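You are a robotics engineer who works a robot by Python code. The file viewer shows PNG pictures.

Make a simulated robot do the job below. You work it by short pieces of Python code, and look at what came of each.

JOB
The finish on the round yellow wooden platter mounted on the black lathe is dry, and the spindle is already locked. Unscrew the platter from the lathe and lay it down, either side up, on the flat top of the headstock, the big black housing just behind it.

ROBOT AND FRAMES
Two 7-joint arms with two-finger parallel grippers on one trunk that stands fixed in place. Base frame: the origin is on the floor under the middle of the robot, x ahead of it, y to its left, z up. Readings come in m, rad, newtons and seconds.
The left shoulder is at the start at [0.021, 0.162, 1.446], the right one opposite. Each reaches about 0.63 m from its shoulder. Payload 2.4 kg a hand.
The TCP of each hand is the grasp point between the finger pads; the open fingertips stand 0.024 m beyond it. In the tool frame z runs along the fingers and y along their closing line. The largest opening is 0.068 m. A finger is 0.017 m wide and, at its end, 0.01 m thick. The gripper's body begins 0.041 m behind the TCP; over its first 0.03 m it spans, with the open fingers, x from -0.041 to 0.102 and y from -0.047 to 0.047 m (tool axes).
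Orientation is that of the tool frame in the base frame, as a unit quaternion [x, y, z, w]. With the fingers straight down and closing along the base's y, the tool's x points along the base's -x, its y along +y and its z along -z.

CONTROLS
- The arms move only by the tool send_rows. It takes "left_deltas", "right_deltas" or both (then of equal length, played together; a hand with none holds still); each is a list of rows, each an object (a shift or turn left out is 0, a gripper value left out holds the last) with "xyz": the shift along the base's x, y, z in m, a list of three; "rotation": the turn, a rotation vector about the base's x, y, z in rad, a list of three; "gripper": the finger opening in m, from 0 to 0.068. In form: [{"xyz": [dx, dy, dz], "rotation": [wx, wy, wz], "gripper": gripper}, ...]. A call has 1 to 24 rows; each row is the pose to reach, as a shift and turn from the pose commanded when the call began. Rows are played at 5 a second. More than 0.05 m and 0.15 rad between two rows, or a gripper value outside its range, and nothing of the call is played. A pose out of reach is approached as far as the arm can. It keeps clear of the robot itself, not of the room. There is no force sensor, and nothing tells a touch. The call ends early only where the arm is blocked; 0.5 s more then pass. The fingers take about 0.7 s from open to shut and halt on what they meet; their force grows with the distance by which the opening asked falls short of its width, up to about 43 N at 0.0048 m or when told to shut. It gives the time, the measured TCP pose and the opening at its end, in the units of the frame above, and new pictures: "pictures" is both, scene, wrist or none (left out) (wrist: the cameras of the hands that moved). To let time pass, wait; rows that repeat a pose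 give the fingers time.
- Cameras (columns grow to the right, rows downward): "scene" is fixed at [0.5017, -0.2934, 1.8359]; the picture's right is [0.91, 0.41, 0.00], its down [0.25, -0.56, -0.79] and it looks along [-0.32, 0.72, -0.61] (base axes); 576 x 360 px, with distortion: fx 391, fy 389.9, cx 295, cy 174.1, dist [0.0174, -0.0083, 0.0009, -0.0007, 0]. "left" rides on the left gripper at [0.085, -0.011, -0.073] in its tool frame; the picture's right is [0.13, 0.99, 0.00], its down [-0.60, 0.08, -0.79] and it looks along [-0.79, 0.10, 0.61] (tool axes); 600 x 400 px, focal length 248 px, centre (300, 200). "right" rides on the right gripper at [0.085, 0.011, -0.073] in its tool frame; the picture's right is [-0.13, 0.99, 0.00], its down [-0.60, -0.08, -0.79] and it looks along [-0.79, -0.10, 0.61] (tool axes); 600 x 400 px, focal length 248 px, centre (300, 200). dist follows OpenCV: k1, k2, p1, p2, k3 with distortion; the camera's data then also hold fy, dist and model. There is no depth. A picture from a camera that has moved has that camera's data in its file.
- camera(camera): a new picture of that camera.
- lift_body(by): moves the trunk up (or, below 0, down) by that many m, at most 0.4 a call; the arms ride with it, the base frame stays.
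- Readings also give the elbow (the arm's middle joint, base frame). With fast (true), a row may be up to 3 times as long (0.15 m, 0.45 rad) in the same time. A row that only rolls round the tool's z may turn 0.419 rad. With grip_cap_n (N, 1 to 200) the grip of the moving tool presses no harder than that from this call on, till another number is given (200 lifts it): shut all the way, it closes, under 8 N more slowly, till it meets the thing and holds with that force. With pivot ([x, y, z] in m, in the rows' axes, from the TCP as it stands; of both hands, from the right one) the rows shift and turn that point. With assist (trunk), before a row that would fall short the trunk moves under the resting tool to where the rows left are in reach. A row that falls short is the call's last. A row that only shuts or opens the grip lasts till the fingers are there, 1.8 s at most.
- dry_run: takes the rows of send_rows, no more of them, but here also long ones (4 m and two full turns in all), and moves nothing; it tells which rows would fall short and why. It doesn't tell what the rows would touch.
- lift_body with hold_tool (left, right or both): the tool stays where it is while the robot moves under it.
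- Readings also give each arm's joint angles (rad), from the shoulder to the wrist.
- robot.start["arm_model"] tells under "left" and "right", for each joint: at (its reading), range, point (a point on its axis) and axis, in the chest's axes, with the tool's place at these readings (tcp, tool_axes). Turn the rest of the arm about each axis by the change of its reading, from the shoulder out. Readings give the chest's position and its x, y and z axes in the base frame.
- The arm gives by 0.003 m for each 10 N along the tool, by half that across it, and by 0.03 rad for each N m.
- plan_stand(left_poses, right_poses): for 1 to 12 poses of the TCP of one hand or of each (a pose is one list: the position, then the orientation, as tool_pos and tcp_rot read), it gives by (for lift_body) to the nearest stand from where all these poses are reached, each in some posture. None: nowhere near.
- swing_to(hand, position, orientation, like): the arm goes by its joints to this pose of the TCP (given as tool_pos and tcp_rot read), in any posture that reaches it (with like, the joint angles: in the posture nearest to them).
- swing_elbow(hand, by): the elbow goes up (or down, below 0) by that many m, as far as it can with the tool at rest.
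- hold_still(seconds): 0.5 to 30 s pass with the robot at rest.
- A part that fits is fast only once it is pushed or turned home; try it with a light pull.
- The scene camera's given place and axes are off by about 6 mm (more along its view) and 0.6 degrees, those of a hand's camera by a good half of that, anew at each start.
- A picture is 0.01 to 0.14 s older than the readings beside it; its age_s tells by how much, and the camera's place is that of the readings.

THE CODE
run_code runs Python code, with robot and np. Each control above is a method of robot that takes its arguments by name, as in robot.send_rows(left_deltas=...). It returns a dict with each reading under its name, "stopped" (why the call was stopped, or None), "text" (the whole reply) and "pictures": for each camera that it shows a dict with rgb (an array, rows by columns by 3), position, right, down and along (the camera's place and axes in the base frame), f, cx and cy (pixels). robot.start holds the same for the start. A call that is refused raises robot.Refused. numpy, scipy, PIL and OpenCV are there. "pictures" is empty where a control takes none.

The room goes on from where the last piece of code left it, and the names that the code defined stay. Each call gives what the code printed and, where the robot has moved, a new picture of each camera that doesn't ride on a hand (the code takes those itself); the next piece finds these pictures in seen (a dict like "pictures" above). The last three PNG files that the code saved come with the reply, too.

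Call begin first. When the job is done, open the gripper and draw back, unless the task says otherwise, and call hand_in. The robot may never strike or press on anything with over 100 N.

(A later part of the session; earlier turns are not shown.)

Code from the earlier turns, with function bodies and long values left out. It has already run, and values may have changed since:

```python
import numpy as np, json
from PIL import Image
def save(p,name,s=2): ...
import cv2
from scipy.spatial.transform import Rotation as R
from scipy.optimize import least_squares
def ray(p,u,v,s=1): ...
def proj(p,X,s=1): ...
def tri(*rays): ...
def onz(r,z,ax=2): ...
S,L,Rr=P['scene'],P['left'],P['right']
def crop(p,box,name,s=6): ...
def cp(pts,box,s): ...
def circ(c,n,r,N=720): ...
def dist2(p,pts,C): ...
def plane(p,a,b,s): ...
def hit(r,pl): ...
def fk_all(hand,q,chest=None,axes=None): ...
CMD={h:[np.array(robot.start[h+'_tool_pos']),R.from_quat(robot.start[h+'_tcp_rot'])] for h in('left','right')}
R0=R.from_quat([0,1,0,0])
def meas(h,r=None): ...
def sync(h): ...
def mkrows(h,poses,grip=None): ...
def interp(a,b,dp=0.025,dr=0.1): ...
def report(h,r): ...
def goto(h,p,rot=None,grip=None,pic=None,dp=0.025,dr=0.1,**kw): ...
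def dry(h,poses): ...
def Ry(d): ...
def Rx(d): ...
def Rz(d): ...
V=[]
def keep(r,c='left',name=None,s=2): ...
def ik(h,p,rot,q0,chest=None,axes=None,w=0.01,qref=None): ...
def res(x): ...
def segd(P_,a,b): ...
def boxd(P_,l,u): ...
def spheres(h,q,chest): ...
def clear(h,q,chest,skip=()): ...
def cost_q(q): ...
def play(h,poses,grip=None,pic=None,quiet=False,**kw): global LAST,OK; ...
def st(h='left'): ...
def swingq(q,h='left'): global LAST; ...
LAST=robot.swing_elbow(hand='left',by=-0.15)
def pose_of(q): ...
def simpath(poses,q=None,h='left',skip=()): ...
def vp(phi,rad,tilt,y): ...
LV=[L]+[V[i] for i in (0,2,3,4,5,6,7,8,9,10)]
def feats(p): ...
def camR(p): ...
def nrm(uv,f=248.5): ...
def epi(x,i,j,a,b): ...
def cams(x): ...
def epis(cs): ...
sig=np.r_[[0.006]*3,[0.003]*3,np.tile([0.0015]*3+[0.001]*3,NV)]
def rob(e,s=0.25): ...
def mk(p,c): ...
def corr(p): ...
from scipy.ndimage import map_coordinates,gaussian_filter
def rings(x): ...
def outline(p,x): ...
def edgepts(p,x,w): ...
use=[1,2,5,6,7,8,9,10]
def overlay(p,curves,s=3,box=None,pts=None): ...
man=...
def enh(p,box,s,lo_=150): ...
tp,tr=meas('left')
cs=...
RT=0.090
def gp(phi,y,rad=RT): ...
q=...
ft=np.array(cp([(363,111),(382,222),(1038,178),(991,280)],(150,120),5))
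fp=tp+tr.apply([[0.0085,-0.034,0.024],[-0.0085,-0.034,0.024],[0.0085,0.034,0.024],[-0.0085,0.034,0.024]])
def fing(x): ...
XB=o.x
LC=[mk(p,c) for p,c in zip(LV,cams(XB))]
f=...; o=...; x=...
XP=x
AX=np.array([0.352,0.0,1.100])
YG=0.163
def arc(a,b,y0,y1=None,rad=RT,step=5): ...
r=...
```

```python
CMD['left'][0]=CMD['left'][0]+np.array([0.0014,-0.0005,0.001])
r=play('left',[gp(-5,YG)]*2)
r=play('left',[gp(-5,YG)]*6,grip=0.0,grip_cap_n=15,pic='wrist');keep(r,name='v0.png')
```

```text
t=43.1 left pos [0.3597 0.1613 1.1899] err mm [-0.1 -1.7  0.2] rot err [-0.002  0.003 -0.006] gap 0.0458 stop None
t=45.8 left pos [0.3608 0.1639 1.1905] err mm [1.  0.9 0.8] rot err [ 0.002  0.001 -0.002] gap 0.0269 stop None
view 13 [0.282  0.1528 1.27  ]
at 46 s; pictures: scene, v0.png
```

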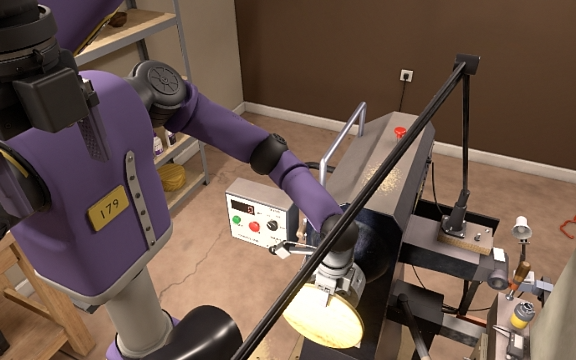

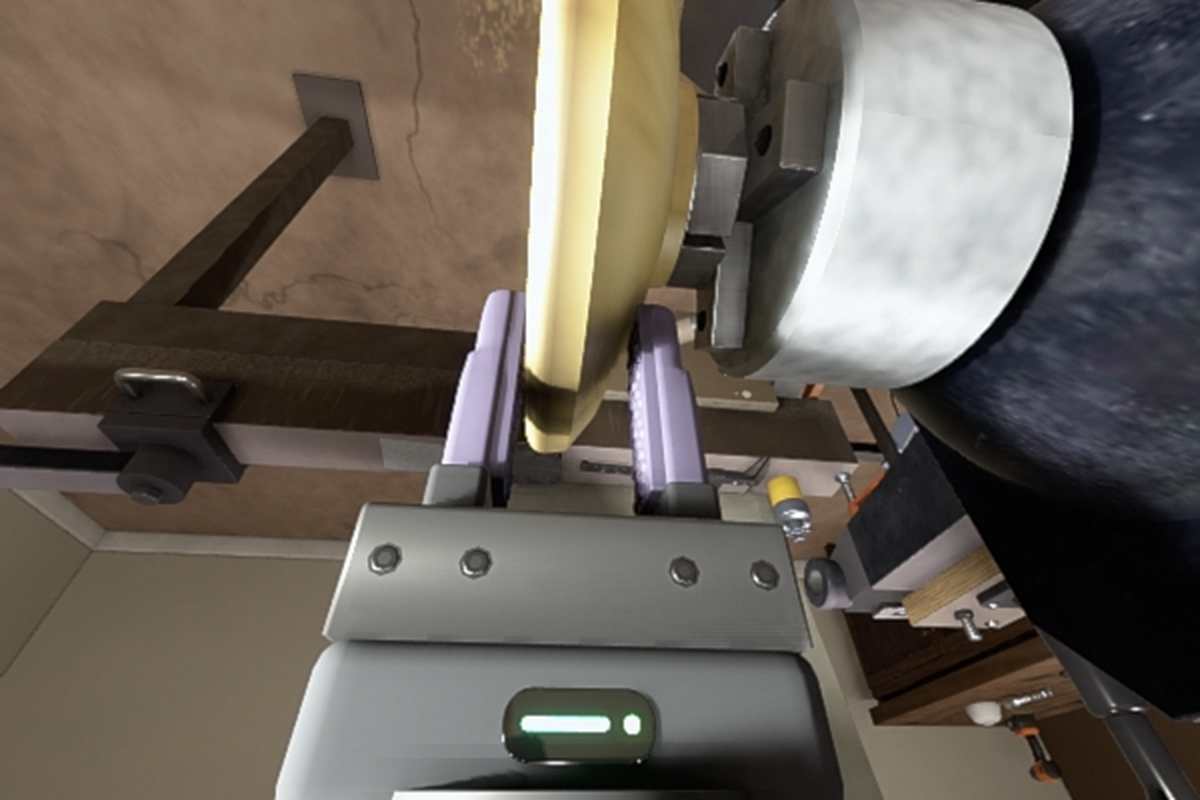

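```python
YG=0.1645
r=play('left',[gp(-5,YG)]*4,grip=0.0,grip_cap_n=200,pic='wrist');keep(r,name='v0.png')
r=play('left',arc(-5,10,YG,step=2.5)+[gp(10,YG)]*2,pic='wrist');keep(r,name='v1.png');st()
```

```text
t=46.7 left pos [0.3608 0.1635 1.1906] err mm [ 1.  -1.   0.9] rot err [ 0.012  0.001 -0.011] gap 0.026 stop None
view 14 [0.282  0.1523 1.27  ]
t=48.6 left pos [0.3415 0.1619 1.1906] err mm [ 5.1 -2.6  2. ] rot err [ 0.011 -0.024 -0.013] gap 0.026 stop None
view 15 [0.2428 0.1532 1.2456]
q [0.583, 0.757, -1.028, 1.752, 0.716, -1.346, 0.846] elbow [0.1385, 0.3128, 1.3958] chest [0.0131, -0.0015, 1.5438]
at 49 s; pictures: scene, v0.png, v1.png
```

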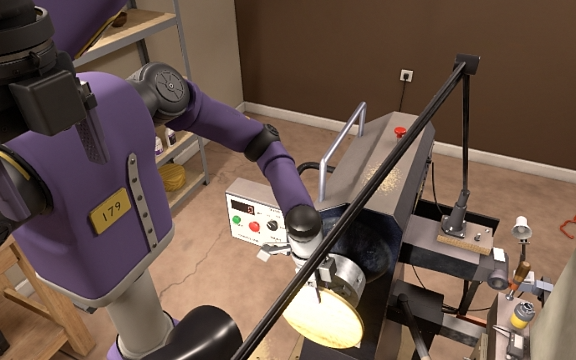

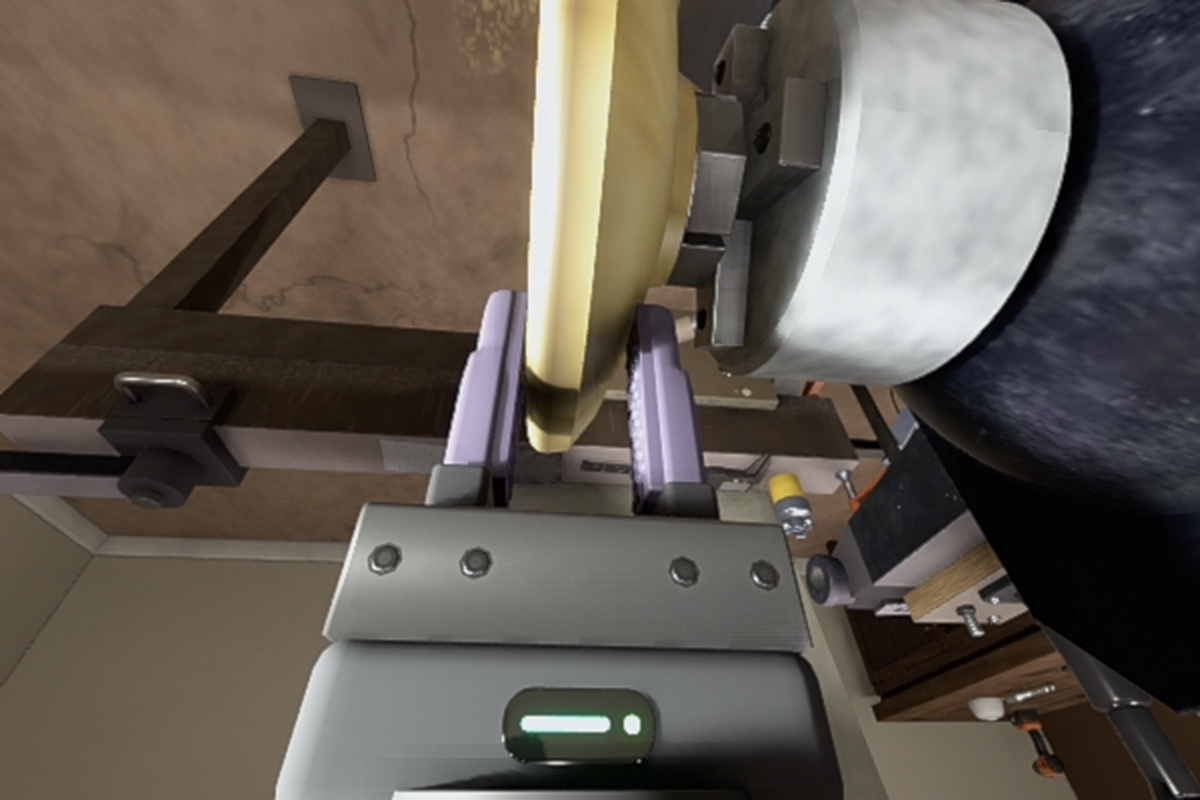

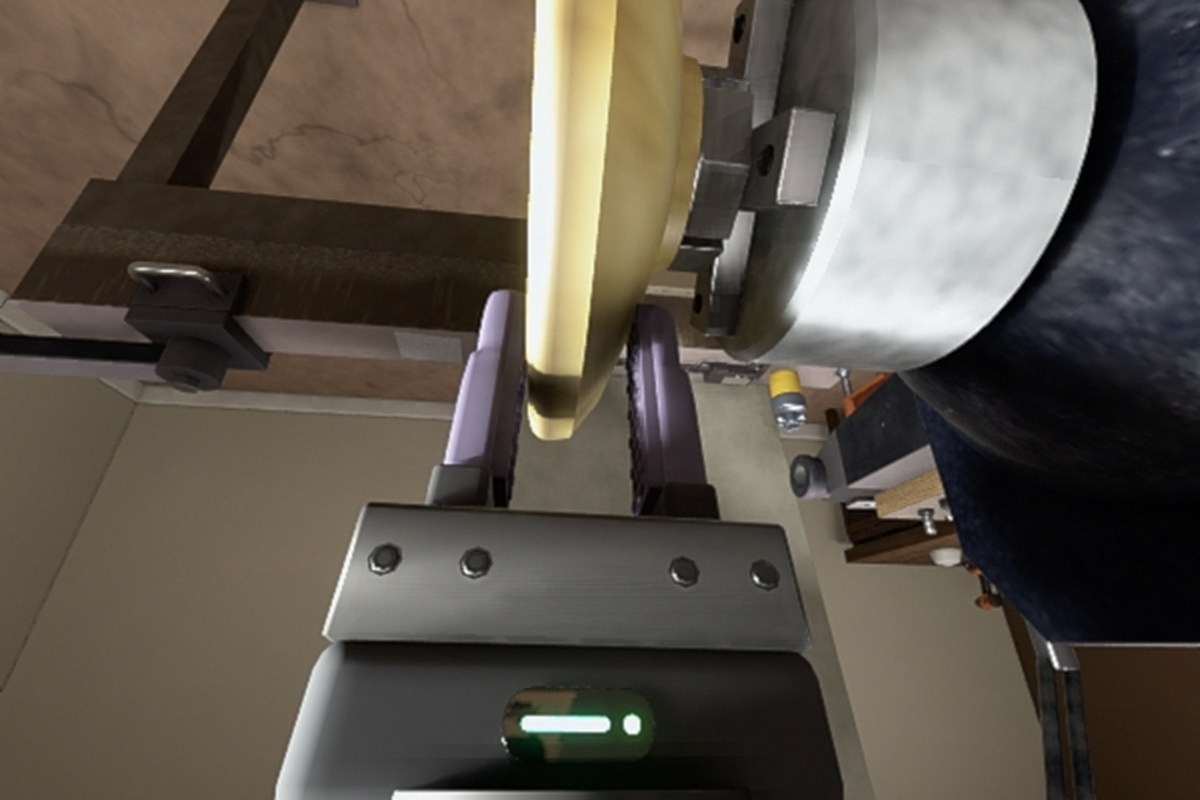

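```python
def hp(p,box,s=5):
    a=p['rgb'][box[1]:box[3],box[0]:box[2]].astype(float);g=a[...,1]+a[...,2]
    g=cv2.resize(g,None,fx=s,fy=s,interpolation=cv2.INTER_CUBIC);b=gaussian_filter(g,(7*s,1*s));g=gaussian_filter(g,s*.5)
    o=np.clip(128+(g-b)/(b+20)*1800,0,255).astype(np.uint8);return np.dstack([o]*3)
def cr(p,box,s=5):return np.array(Image.fromarray(p['rgb'].astype(np.uint8)).crop(box).resize(((box[2]-box[0])*s,(box[3]-box[1])*s),Image.BICUBIC))
b=(260,0,370,230)
Image.fromarray(np.hstack([cr(V[14],b,4),cr(V[15],b,4),hp(V[14],b,4),hp(V[15],b,4)])).save('a.png')
S2=seen['scene'];Image.fromarray(np.dstack([np.hstack([enh(S,(275,270,375,355),8,60),enh(S2,(275,270,375,355),8,60)])]*3)).save('b.png')
```

```text
at 49 s; pictures: a.png, b.png
```

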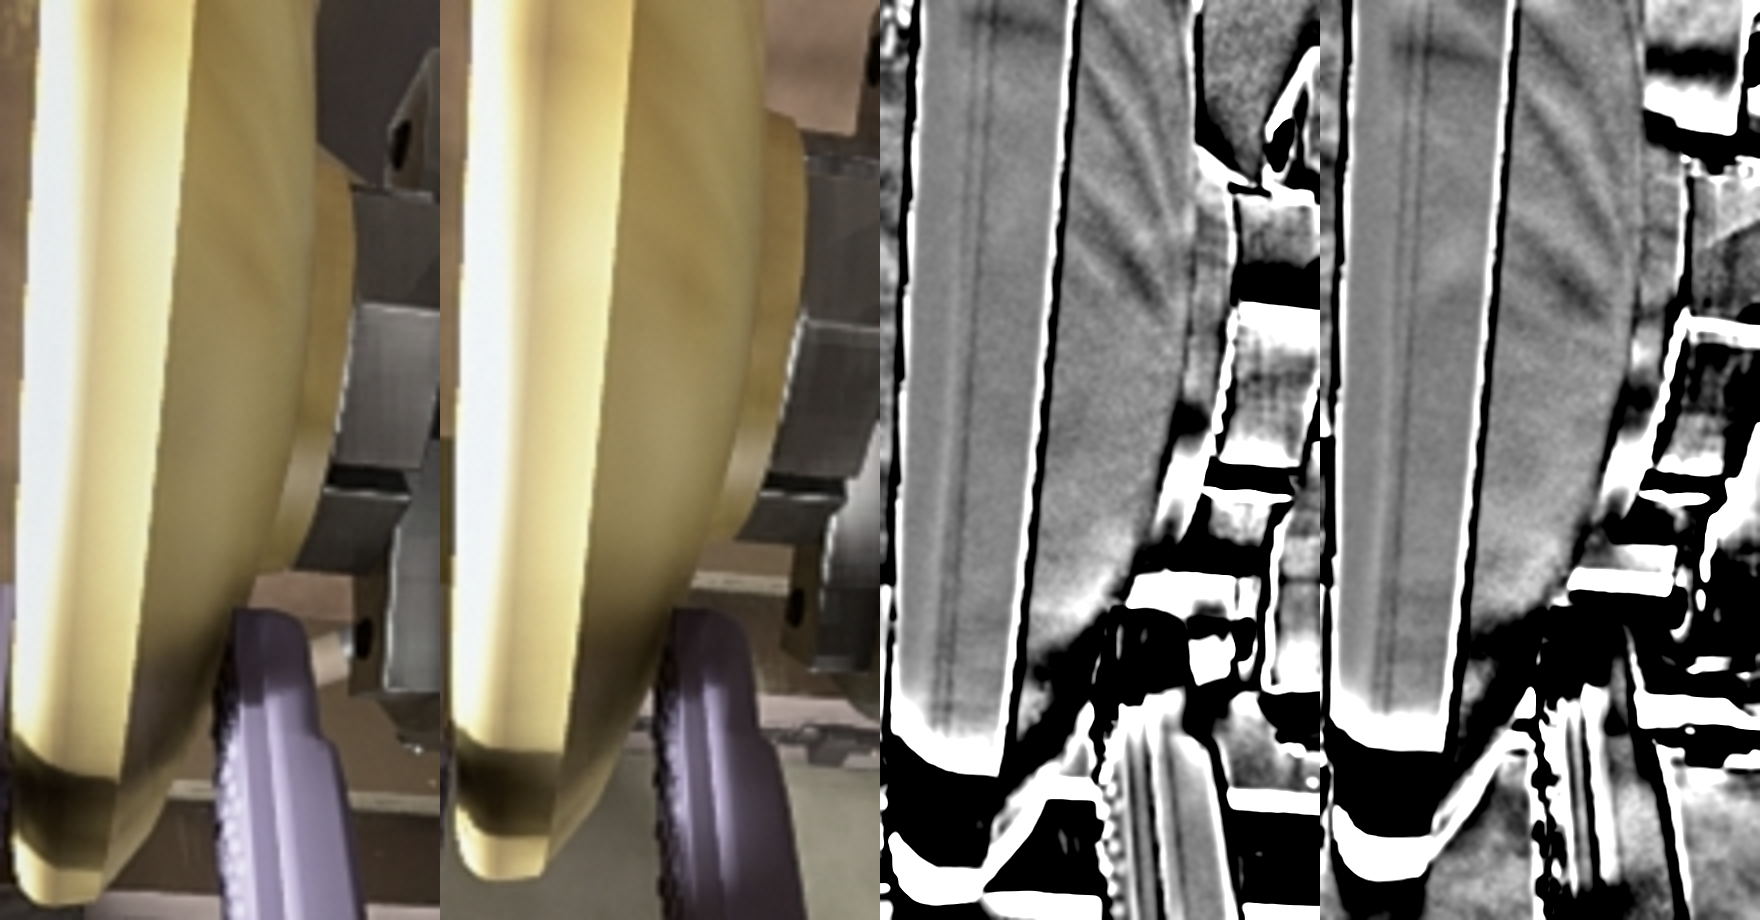

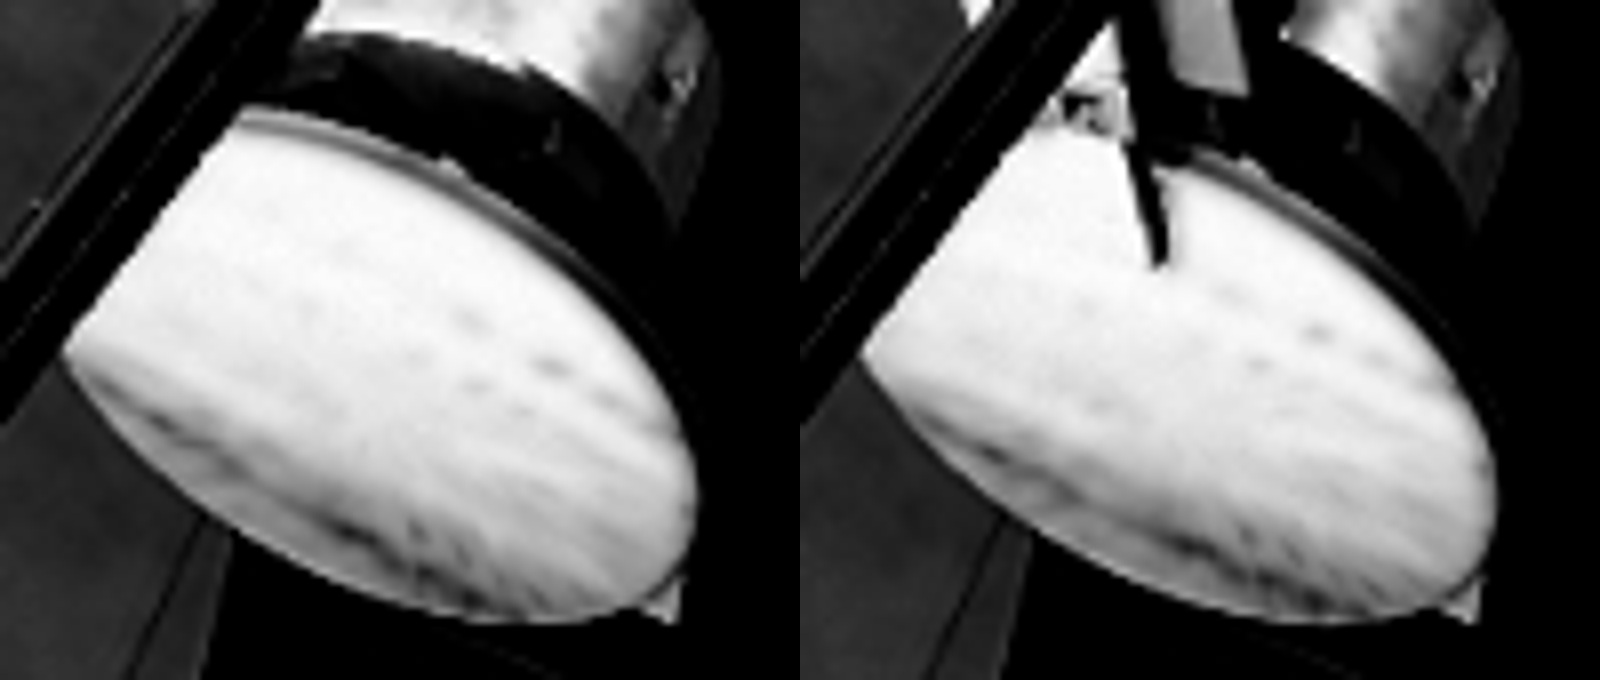

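```python
def lag(phi):
    p,q=meas('left');d=Ry(phi).apply(p-CMD['left'][0])*1000
    print('   lag(tang),y,radial mm',np.round(d,1),'chest',LAST['chest position'])
for a,b in[(10,25),(25,40),(40,60)]:
    r=play('left',arc(a,b,YG-0.0003,step=3)+[gp(b,YG-0.0003)]*2,pic='wrist');lag(b)
    if not OK or np.linalg.norm(meas('left')[0]-CMD['left'][0])>0.009:break
keep(r,name='v1.png');st()
```

```text
t=50.1 left pos [0.3136 0.1621 1.183 ] err mm [-0.4 -2.1  1.4] rot err [ 0.016 -0.003 -0.007] gap 0.026 stop None
   lag(tang),y,radial mm [ 0.3 -2.1  1.5] chest [0.0036, -0.0007, 1.5442]
t=51.5 left pos [0.2932 0.1633 1.1708] err mm [-0.9 -0.9  1.9] rot err [ 0.015 -0.002 -0.001] gap 0.026 stop None
   lag(tang),y,radial mm [ 0.5 -0.9  2. ] chest [0.0024, -0.0008, 1.5438]
t=53.6 left pos [0.2712 0.1631 1.1476] err mm [-2.9 -1.1  2.6] rot err [ 0.014 -0.     0.004] gap 0.0259 stop None
   lag(tang),y,radial mm [ 0.8 -1.1  3.8] chest [0.0016, -0.0014, 1.546]
view 16 [0.1664 0.1518 1.1098]
q [-0.096, 0.747, -0.988, 1.763, -0.949, -0.855, 1.775] elbow [0.0142, 0.3066, 1.3551] chest [0.0016, -0.0014, 1.546]
at 54 s; pictures: scene, v1.png
```

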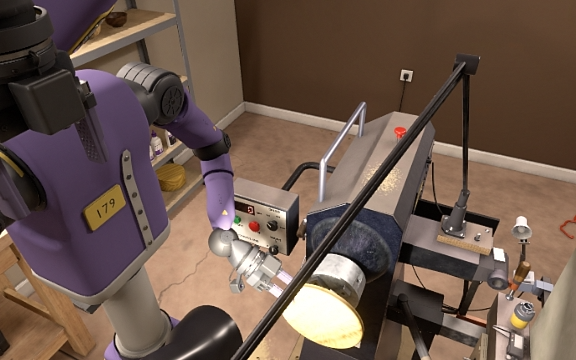

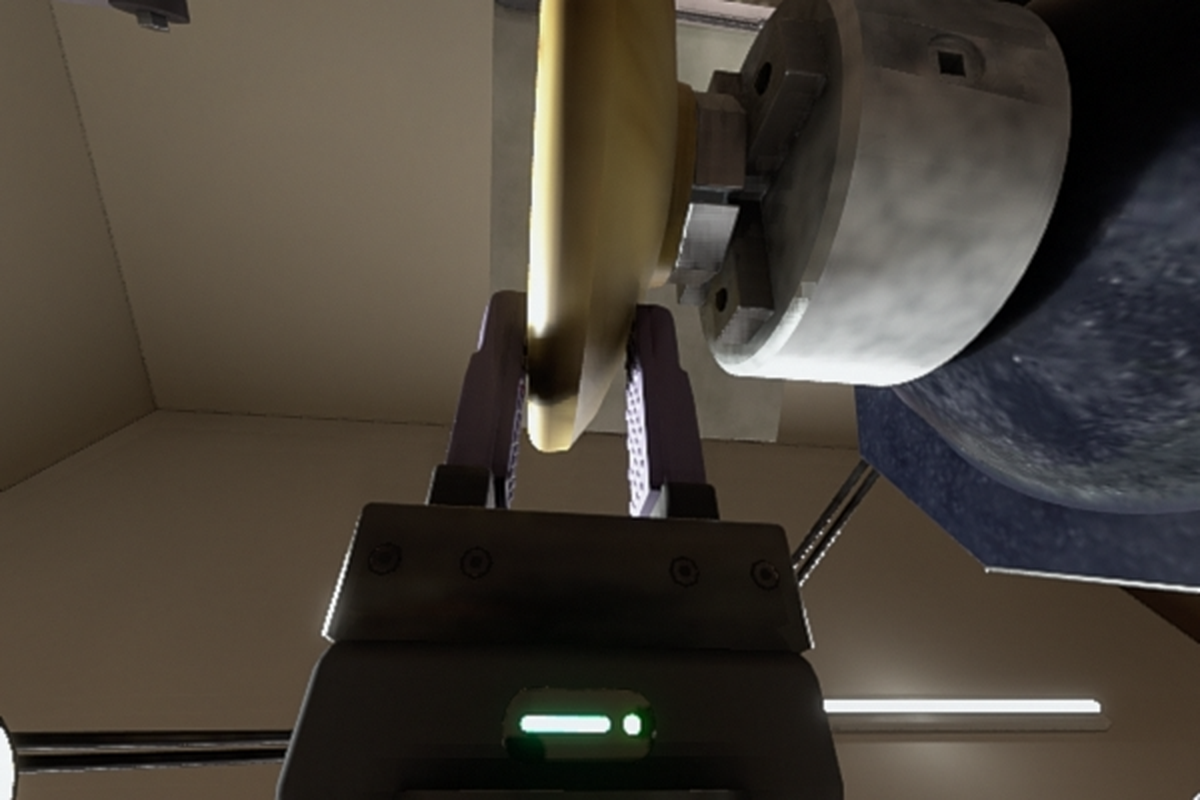

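```python
def shift(a,b,box=(352,15,420,150)):
    ga=cv2.cvtColor(a['rgb'].astype(np.uint8),cv2.COLOR_RGB2GRAY).astype(np.float32);gb=cv2.cvtColor(b['rgb'].astype(np.uint8),cv2.COLOR_RGB2GRAY).astype(np.float32)
    t=ga[box[1]:box[3],box[0]:box[2]];m=12;w=gb[box[1]-m:box[3]+m,box[0]-m:box[2]+m]
    t=cv2.resize(t,None,fx=4,fy=4,interpolation=cv2.INTER_CUBIC);w=cv2.resize(w,None,fx=4,fy=4,interpolation=cv2.INTER_CUBIC)
    c=cv2.matchTemplate(w,t,cv2.TM_CCOEFF_NORMED);_,s,_,l=cv2.minMaxLoc(c);return l[0]/4-m,l[1]/4-m,round(s,2)
AX=np.array([0.3505,0,1.0997])
def pulltest(phi,y,d=0.004):
    r0=play('left',[gp(phi,y)]*2,pic='wrist',quiet=True);p0=meas('left')[0]
    r1=play('left',[gp(phi,y-d/2),gp(phi,y-d),gp(phi,y-d),gp(phi,y-d)],pic='wrist',quiet=True);p1=meas('left')[0]
    a,b=r0['pictures']['left'],r1['pictures']['left'];s=shift(a,b)
    print(f'   pull: y {p0[1]:.4f}->{p1[1]:.4f} chuck shift px',s,'gap',r1['left_finger_gap'],'chest y',r0['chest position'][1],r1['chest position'][1])
    return s,a,b
YG=0.1635
s,a,b=pulltest(60,YG)
r=play('left',[gp(60,YG)]*2);lag(60)
bx=(260,0,440,230);Image.fromarray(np.hstack([cr(a,bx,4),cr(b,bx,4)])).save('a.png')
```

```text
pull: y 0.1631->0.1623 chuck shift px (-0.5, 1.25, 0.99) gap 0.0259 chest y -0.0018 0.0017
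t=55.6 left pos [0.2719 0.1623 1.1462] err mm [-0.7 -1.2  1.5] rot err [ 0.013 -0.     0.005] gap 0.0259 stop None
   lag(tang),y,radial mm [ 1.  -1.2  1.3] chest [0.0021, -0.0005, 1.5451]
at 56 s; pictures: scene, a.png
```

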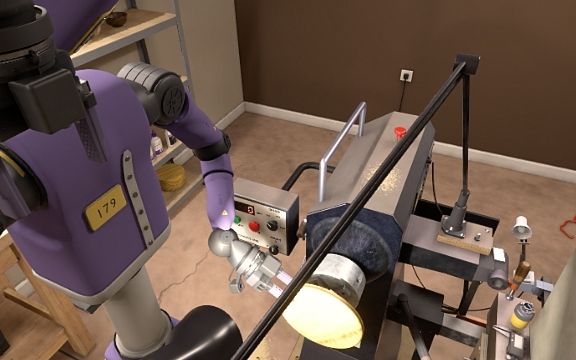

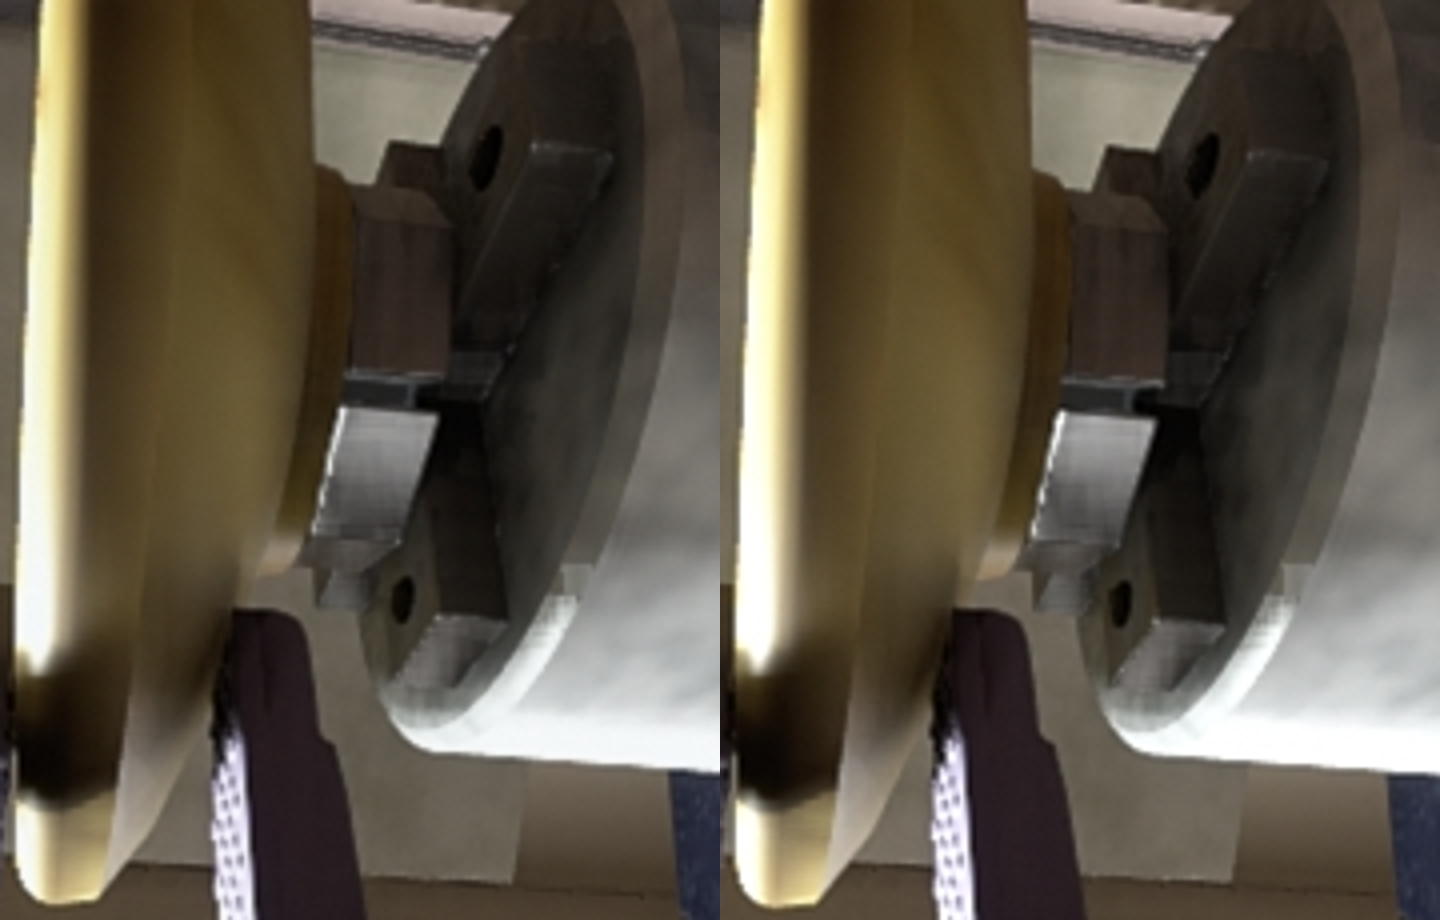

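```python
REF=a;TOT=65;HIST=[(65,0.0,a)];PITCH=0.003
def cycle(a0=-5,a1=60):
    global YG,TOT
    r=play('left',[gp(60,YG)]*3,grip=0.042,quiet=True)
    if r['left_finger_gap']<0.038: r=play('left',[gp(60,YG)]*3,grip=0.042,quiet=True)
    r=play('left',arc(60,a0,YG,step=6)+[gp(a0,YG)]*2,quiet=True)
    if not OK:return 'short'
    r=play('left',[gp(a0,YG)]*3,grip=0.0,quiet=True);g=r['left_finger_gap']
    if not 0.022<g<0.030:print('gap',g);return 'gap'
    y1=YG-PITCH*(a1-a0)/360
    r=play('left',arc(a0,a1,YG,y1,step=4),quiet=True)
    if not OK:return 'short'
    YG=y1;TOT+=a1-a0
    print('TOT',TOT,'YG',round(YG,4),'gap',g,'t',r['time']);lag(a1)
    s,a,b=pulltest(a1,YG)
    s0=shift(HIST[-1][2],a);adv=HIST[-1][1]+s0[0];HIST.append((TOT,adv,a));print('   advance px',adv,s0)
    bx=(260,0,440,230);Image.fromarray(np.hstack([cr(a,bx,4),cr(b,bx,4)])).save('a.png')
    if s[0]>1.0 or s[2]<0.9 or abs(s0[1])>2.5 or s0[2]<0.85:return 'free?'
    play('left',[gp(a1,YG)]*2,quiet=True)
    return 'ok'
for k in range(2):
    res_=cycle();print(res_)
    if res_!='ok':break
st()
```

```text
TOT 130 YG 0.163 gap 0.0259 t 65.0
   lag(tang),y,radial mm [ 2.6 -1.6  2.1] chest [0.0038, -0.0017, 1.5447]
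   pull: y 0.1614->0.1612 chuck shift px (-0.5, 1.0, 0.99) gap 0.0252 chest y -0.0017 0.0021
   advance px 1.25 (1.25, -0.5, 0.99)
ok
TOT 195 YG 0.1624 gap 0.0257 t 75.9
   lag(tang),y,radial mm [ 4.  -1.9  2.6] chest [0.002, -0.0023, 1.5446]
   pull: y 0.1605->0.1603 chuck shift px (-1.25, 2.5, 0.99) gap 0.0249 chest y -0.0025 0.0016
   advance px 3.0 (1.75, -2.0, 0.99)
ok
q [-0.106, 0.745, -0.99, 1.766, -0.969, -0.864, 1.789] elbow [0.0132, 0.3106, 1.3539] chest [0.0063, -0.0015, 1.5451]
at 78 s; pictures: scene, a.png
```

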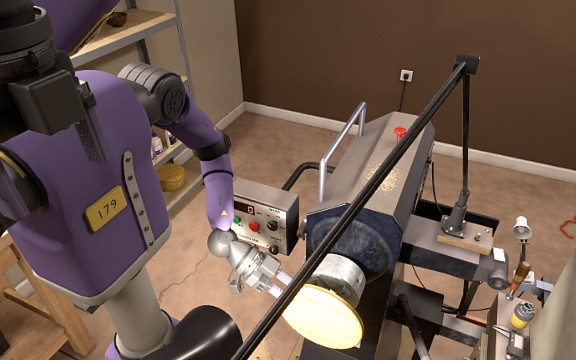

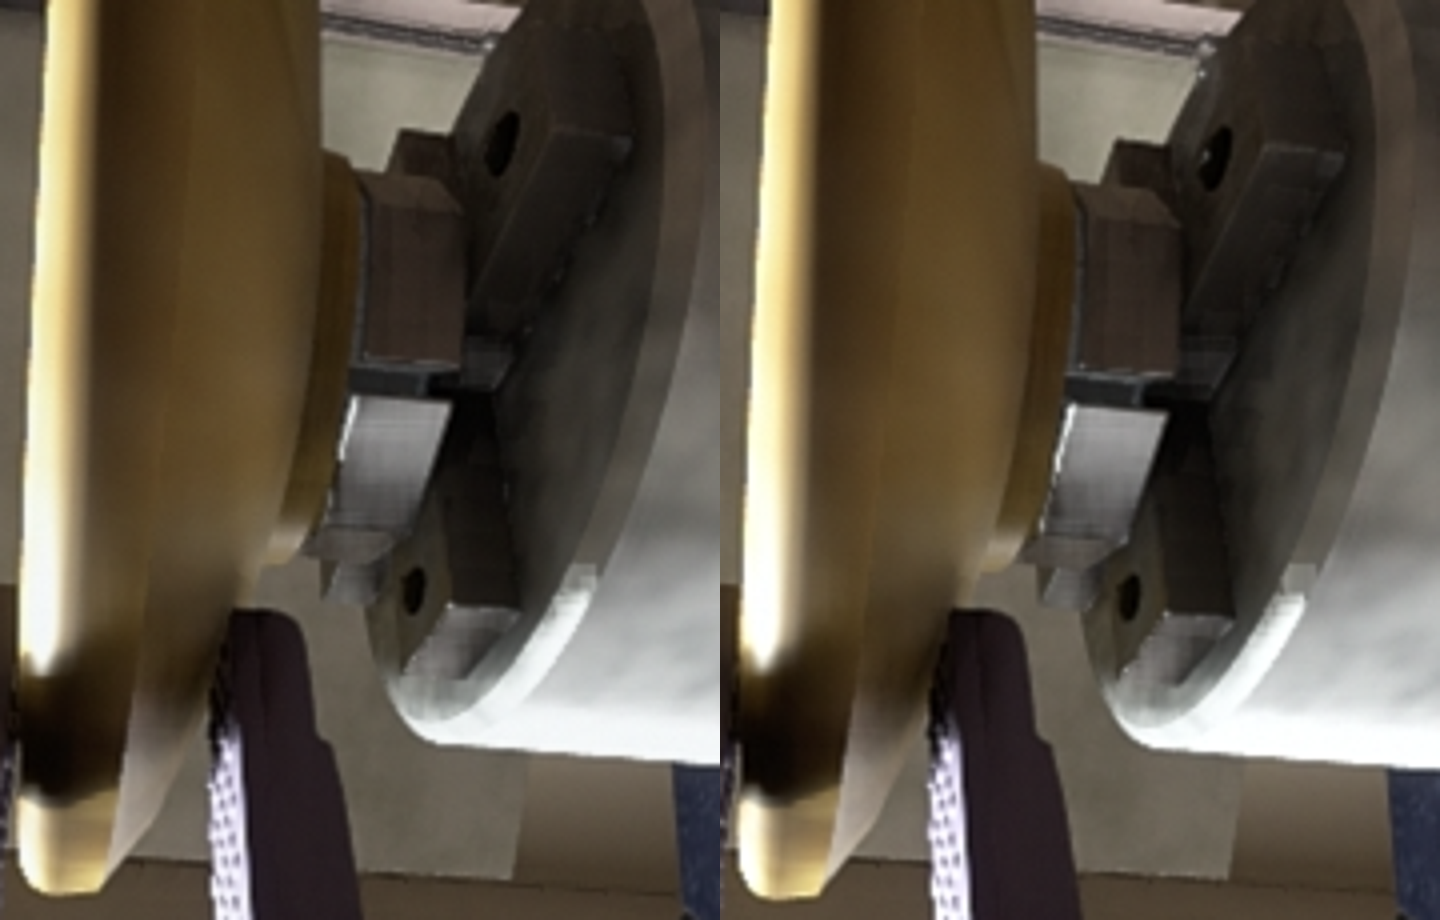

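```python
PITCH=0.0045;YG-=0.0002;RT=0.087
def gp(phi,y,rad=None):
    rad=RT if rad is None else rad
    p=AX+Ry(-phi).apply([0,0,rad]);p[1]=y;return p,Ry(-phi)*R0
def arc(a,b,y0,y1=None,rad=None,step=5):
    y1=y0 if y1 is None else y1;n=int(np.ceil(abs(b-a)/step))
    return [gp(a+(b-a)*t,y0+(y1-y0)*t,rad) for t in np.arange(1,n+1)/n]
def cycle(a0=-5,a1=60):
    global YG,TOT
    r=play('left',[tuple(CMD['left'])]*3,grip=0.044,quiet=True)
    if r['left_finger_gap']<0.04: r=play('left',[tuple(CMD['left'])]*3,grip=0.044,quiet=True)
    r=play('left',arc(60,a0,YG,step=6)+[gp(a0,YG)]*2,quiet=True)
    if not OK:return 'short'
    r=play('left',[gp(a0,YG)]*3,grip=0.0,quiet=True);g=r['left_finger_gap']
    if not 0.022<g<0.031:print('gap',g);return 'gap'
    y1=YG-PITCH*(a1-a0)/360
    r=play('left',arc(a0,a1,YG,y1,step=4),quiet=True)
    if not OK:return 'short'
    YG=y1;TOT+=a1-a0
    print('TOT',TOT,'YG',round(YG,4),'gap',g,'t',r['time']);lag(a1)
    s,a,b=pulltest(a1,YG)
    s0=shift(HIST[-1][2],a);adv=HIST[-1][1]+s0[0];HIST.append((TOT,adv,a));print('   advance px',adv,s0)
    bx=(260,0,440,230);Image.fromarray(np.hstack([cr(a,bx,4),cr(b,bx,4)])).save('a.png')
    if s[0]>0.75 or s[2]<0.9 or abs(s0[1])>5 or abs(s0[0])>4 or s0[2]<0.85:return 'free?'
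    play('left',[gp(a1,YG)]*2,quiet=True)
    return 'ok'
for k in range(3):
    res_=cycle();print(res_)
    if res_!='ok':break
st()
```

```text
TOT 260 YG 0.1614 gap 0.0278 t 86.8
   lag(tang),y,radial mm [ 3.  -1.3  2.8] chest [0.0037, -0.0023, 1.5447]
   pull: y 0.1601->0.1601 chuck shift px (-1.0, 2.25, 0.99) gap 0.0259 chest y -0.0018 0.0002
   advance px 3.25 (0.25, 3.25, 0.99)
ok
TOT 325 YG 0.1606 gap 0.0272 t 97.9
   lag(tang),y,radial mm [0.7 0.3 4.4] chest [0.0011, -0.0002, 1.5452]
   pull: y 0.1609->0.1602 chuck shift px (-0.75, 1.25, 1.0) gap 0.0262 chest y -0.0003 0.0025
   advance px 2.75 (-0.5, 2.0, 0.99)
ok
TOT 390 YG 0.1598 gap 0.0285 t 109.1
   lag(tang),y,radial mm [-0.1  0.9  1.7] chest [0.0058, -0.0005, 1.5469]
   pull: y 0.1607->0.1605 chuck shift px (-1.0, 0.0, 0.99) gap 0.0279 chest y -0.0004 0.0029
   advance px 3.25 (0.5, 3.5, 0.99)
ok
q [-0.101, 0.73, -0.984, 1.751, -0.955, -0.853, 1.78] elbow [0.0176, 0.305, 1.3507] chest [0.0057, -0.0007, 1.5453]
at 111 s; pictures: scene, a.png
```

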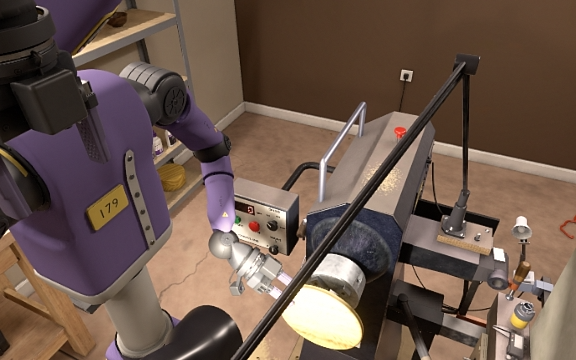

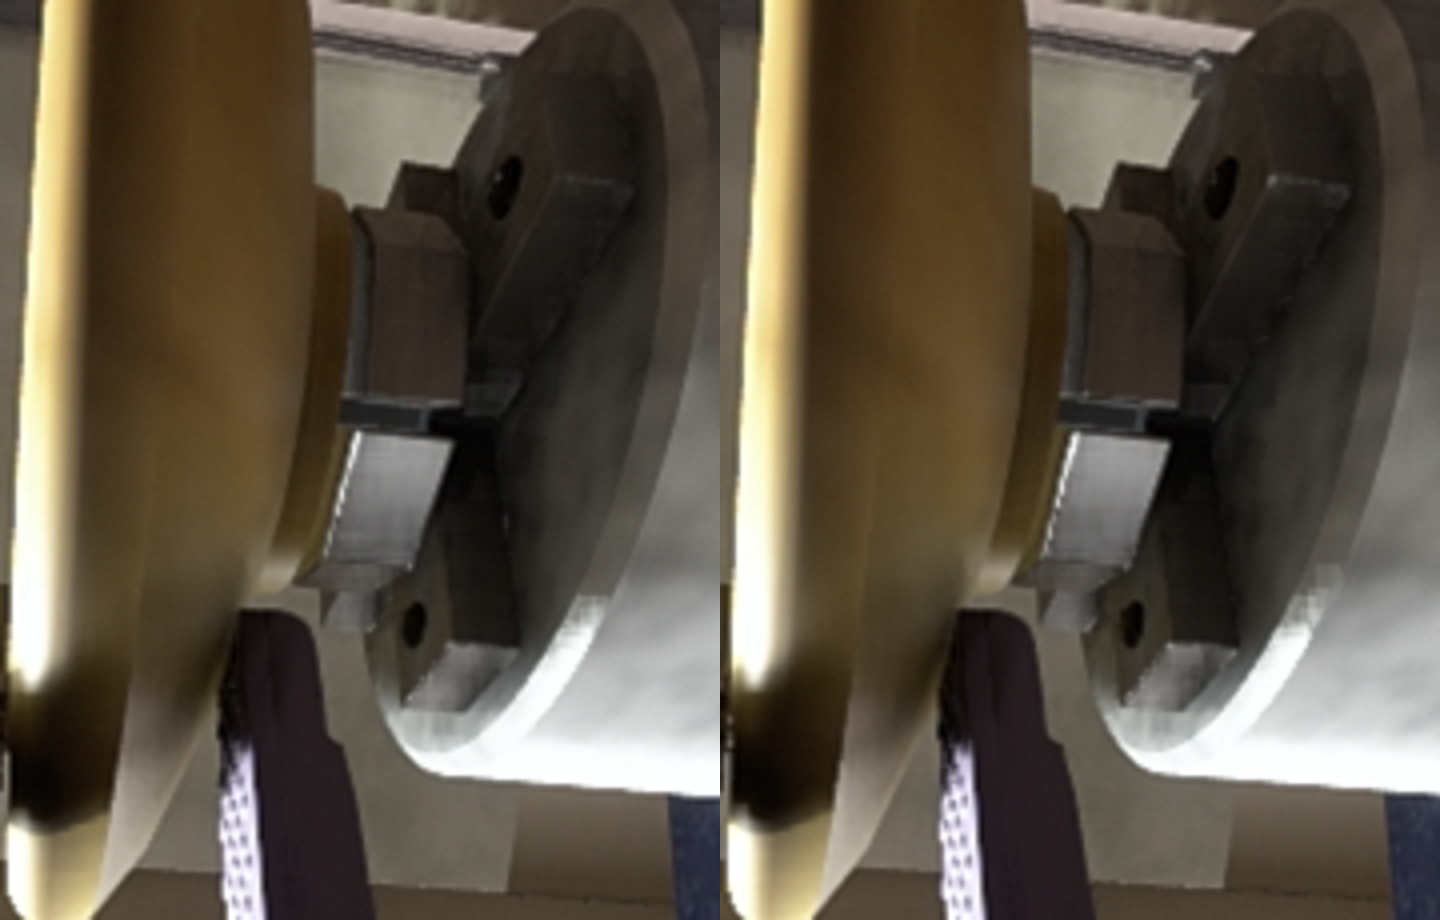

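```python
PITCH=0.0032;YG+=0.0005
for k in range(3):
    res_=cycle();print(res_)
    if res_!='ok':break
st()
```

```text
TOT 455 YG 0.1597 gap 0.0285 t 120.6
   lag(tang),y,radial mm [1.3 0.4 1.5] chest [0.0016, 0.0013, 1.5458]
   pull: y 0.1601->0.1599 chuck shift px (-0.5, 0.0, 0.99) gap 0.0278 chest y 0.0013 0.0044
   advance px 5.0 (1.75, -2.0, 0.99)
ok
TOT 520 YG 0.1591 gap 0.0279 t 131.6
   lag(tang),y,radial mm [1.  0.1 3.6] chest [0.0028, 0.001, 1.5438]
   pull: y 0.1592->0.1589 chuck shift px (-1.0, 0.75, 0.99) gap 0.0274 chest y 0.0014 0.0045
   advance px 5.75 (0.75, -0.75, 0.98)
ok
TOT 585 YG 0.1585 gap 0.0273 t 143.4
   lag(tang),y,radial mm [0.6 0.6 2.5] chest [0.0024, 0.0003, 1.5456]
   pull: y 0.1591->0.1590 chuck shift px (-0.25, 0.25, 1.0) gap 0.0261 chest y 0.0005 0.0019
   advance px 5.25 (-0.5, 0.5, 0.99)
ok
q [-0.094, 0.724, -0.993, 1.745, -0.96, -0.859, 1.773] elbow [0.0148, 0.303, 1.3533] chest [0.0029, -0.0007, 1.5465]
at 146 s; pictures: scene, a.png
```

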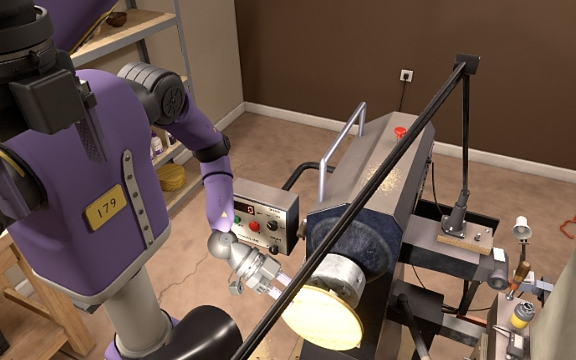

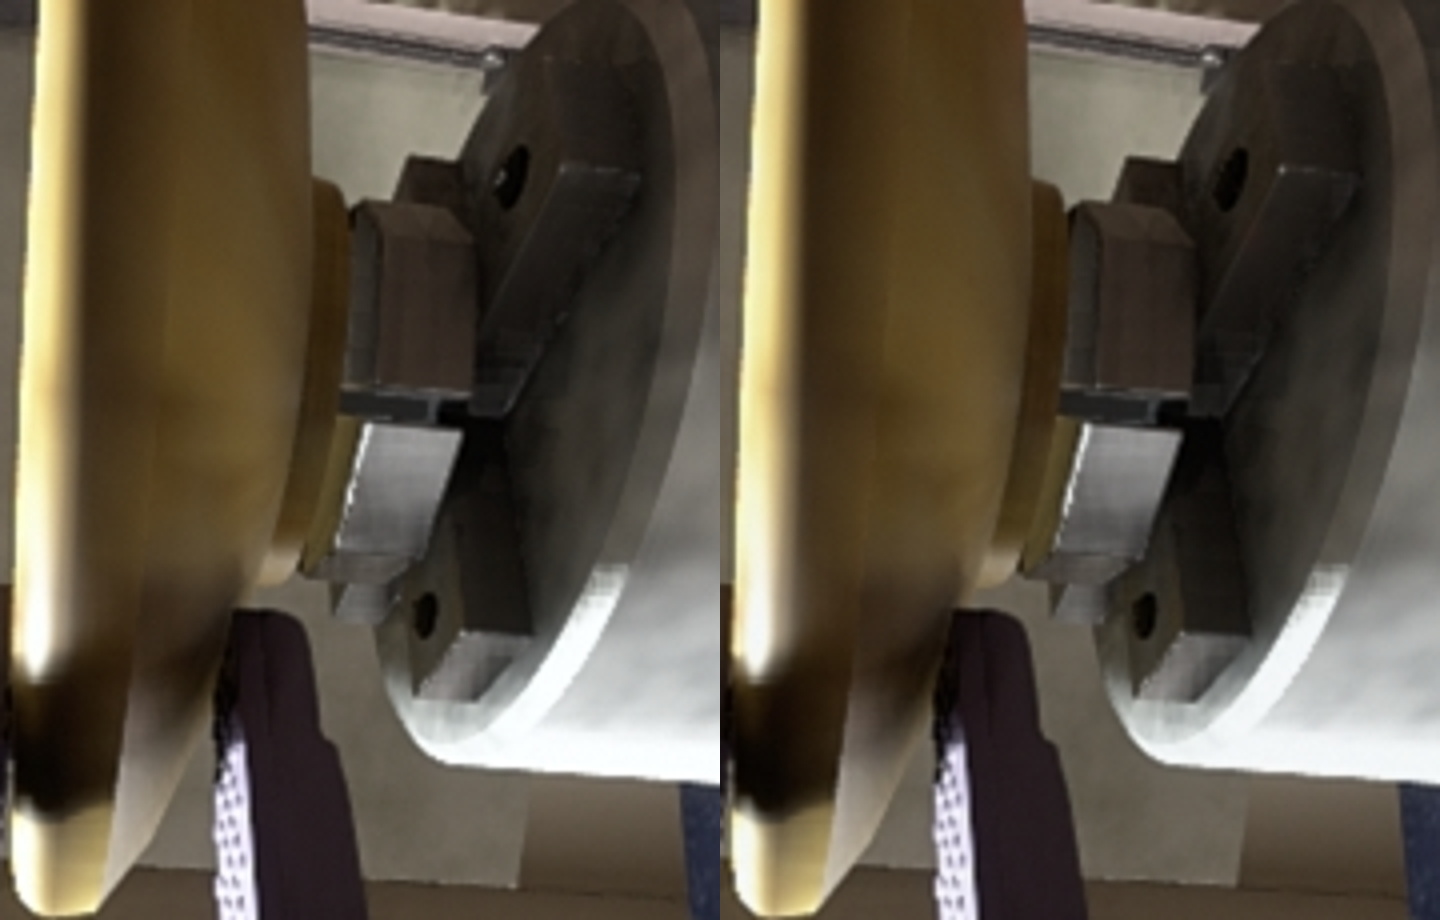

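```python
for k in range(3):
    res_=cycle();print(res_)
    if res_!='ok':break
st()
```

```text
TOT 650 YG 0.158 gap 0.027 t 155.6
   lag(tang),y,radial mm [ 0.7 -1.1  3.8] chest [0.0014, 0.0008, 1.5469]
   pull: y 0.1569->0.1568 chuck shift px (-0.25, 0.0, 1.0) gap 0.0262 chest y 0.0003 0.0027
   advance px 6.75 (1.5, -1.25, 0.99)
ok
TOT 715 YG 0.1574 gap 0.0273 t 166.8
   lag(tang),y,radial mm [ 1.4 -1.1  3.4] chest [0.0019, 0.0014, 1.5449]
   pull: y 0.1563->0.1566 chuck shift px (-1.5, 3.0, 0.99) gap 0.0254 chest y 0.0013 0.0043
   advance px 8.25 (1.5, -1.75, 0.99)
ok
TOT 780 YG 0.1568 gap 0.0271 t 178.1
   lag(tang),y,radial mm [ 0.7 -0.7  3.8] chest [0.0035, 0.0001, 1.5458]
   pull: y 0.1560->0.1527 chuck shift px (3.25, 1.5, 0.97) gap 0.0258 chest y -0.0 0.0006
   advance px 9.0 (0.75, 4.25, 0.98)
free?
q [-0.077, 0.714, -1.016, 1.747, -0.946, -0.874, 1.765] elbow [0.0199, 0.301, 1.3509] chest [0.0039, 0.0006, 1.5458]
at 179 s; pictures: scene, a.png
```

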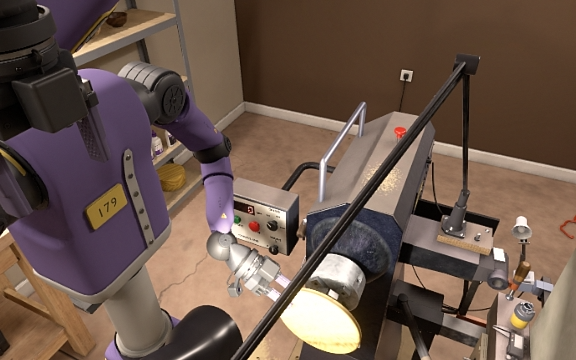

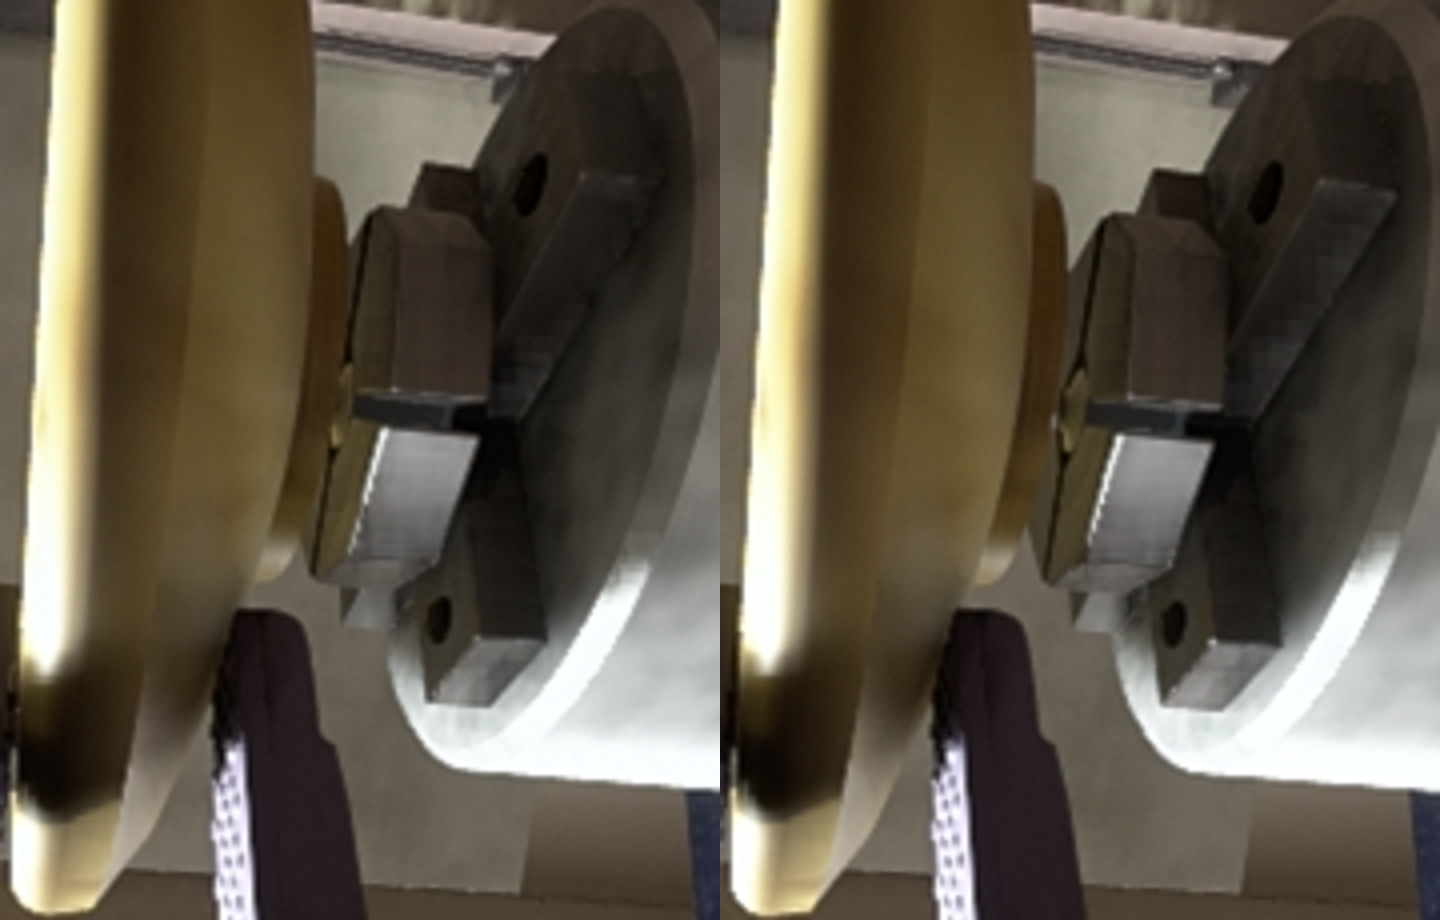

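```python
r=goto('left',*gp(60,0.128),dp=0.006,pic='wrist');keep(r,name='v0.png')
```

```text
t=181.6 left pos [0.2742 0.1287 1.1417] err mm [-1.   0.7 -1.5] rot err [ 0.001 -0.    -0.006] gap 0.0233 stop None
view 17 [0.1693 0.1192 1.106 ]
at 182 s; pictures: scene, v0.png
```

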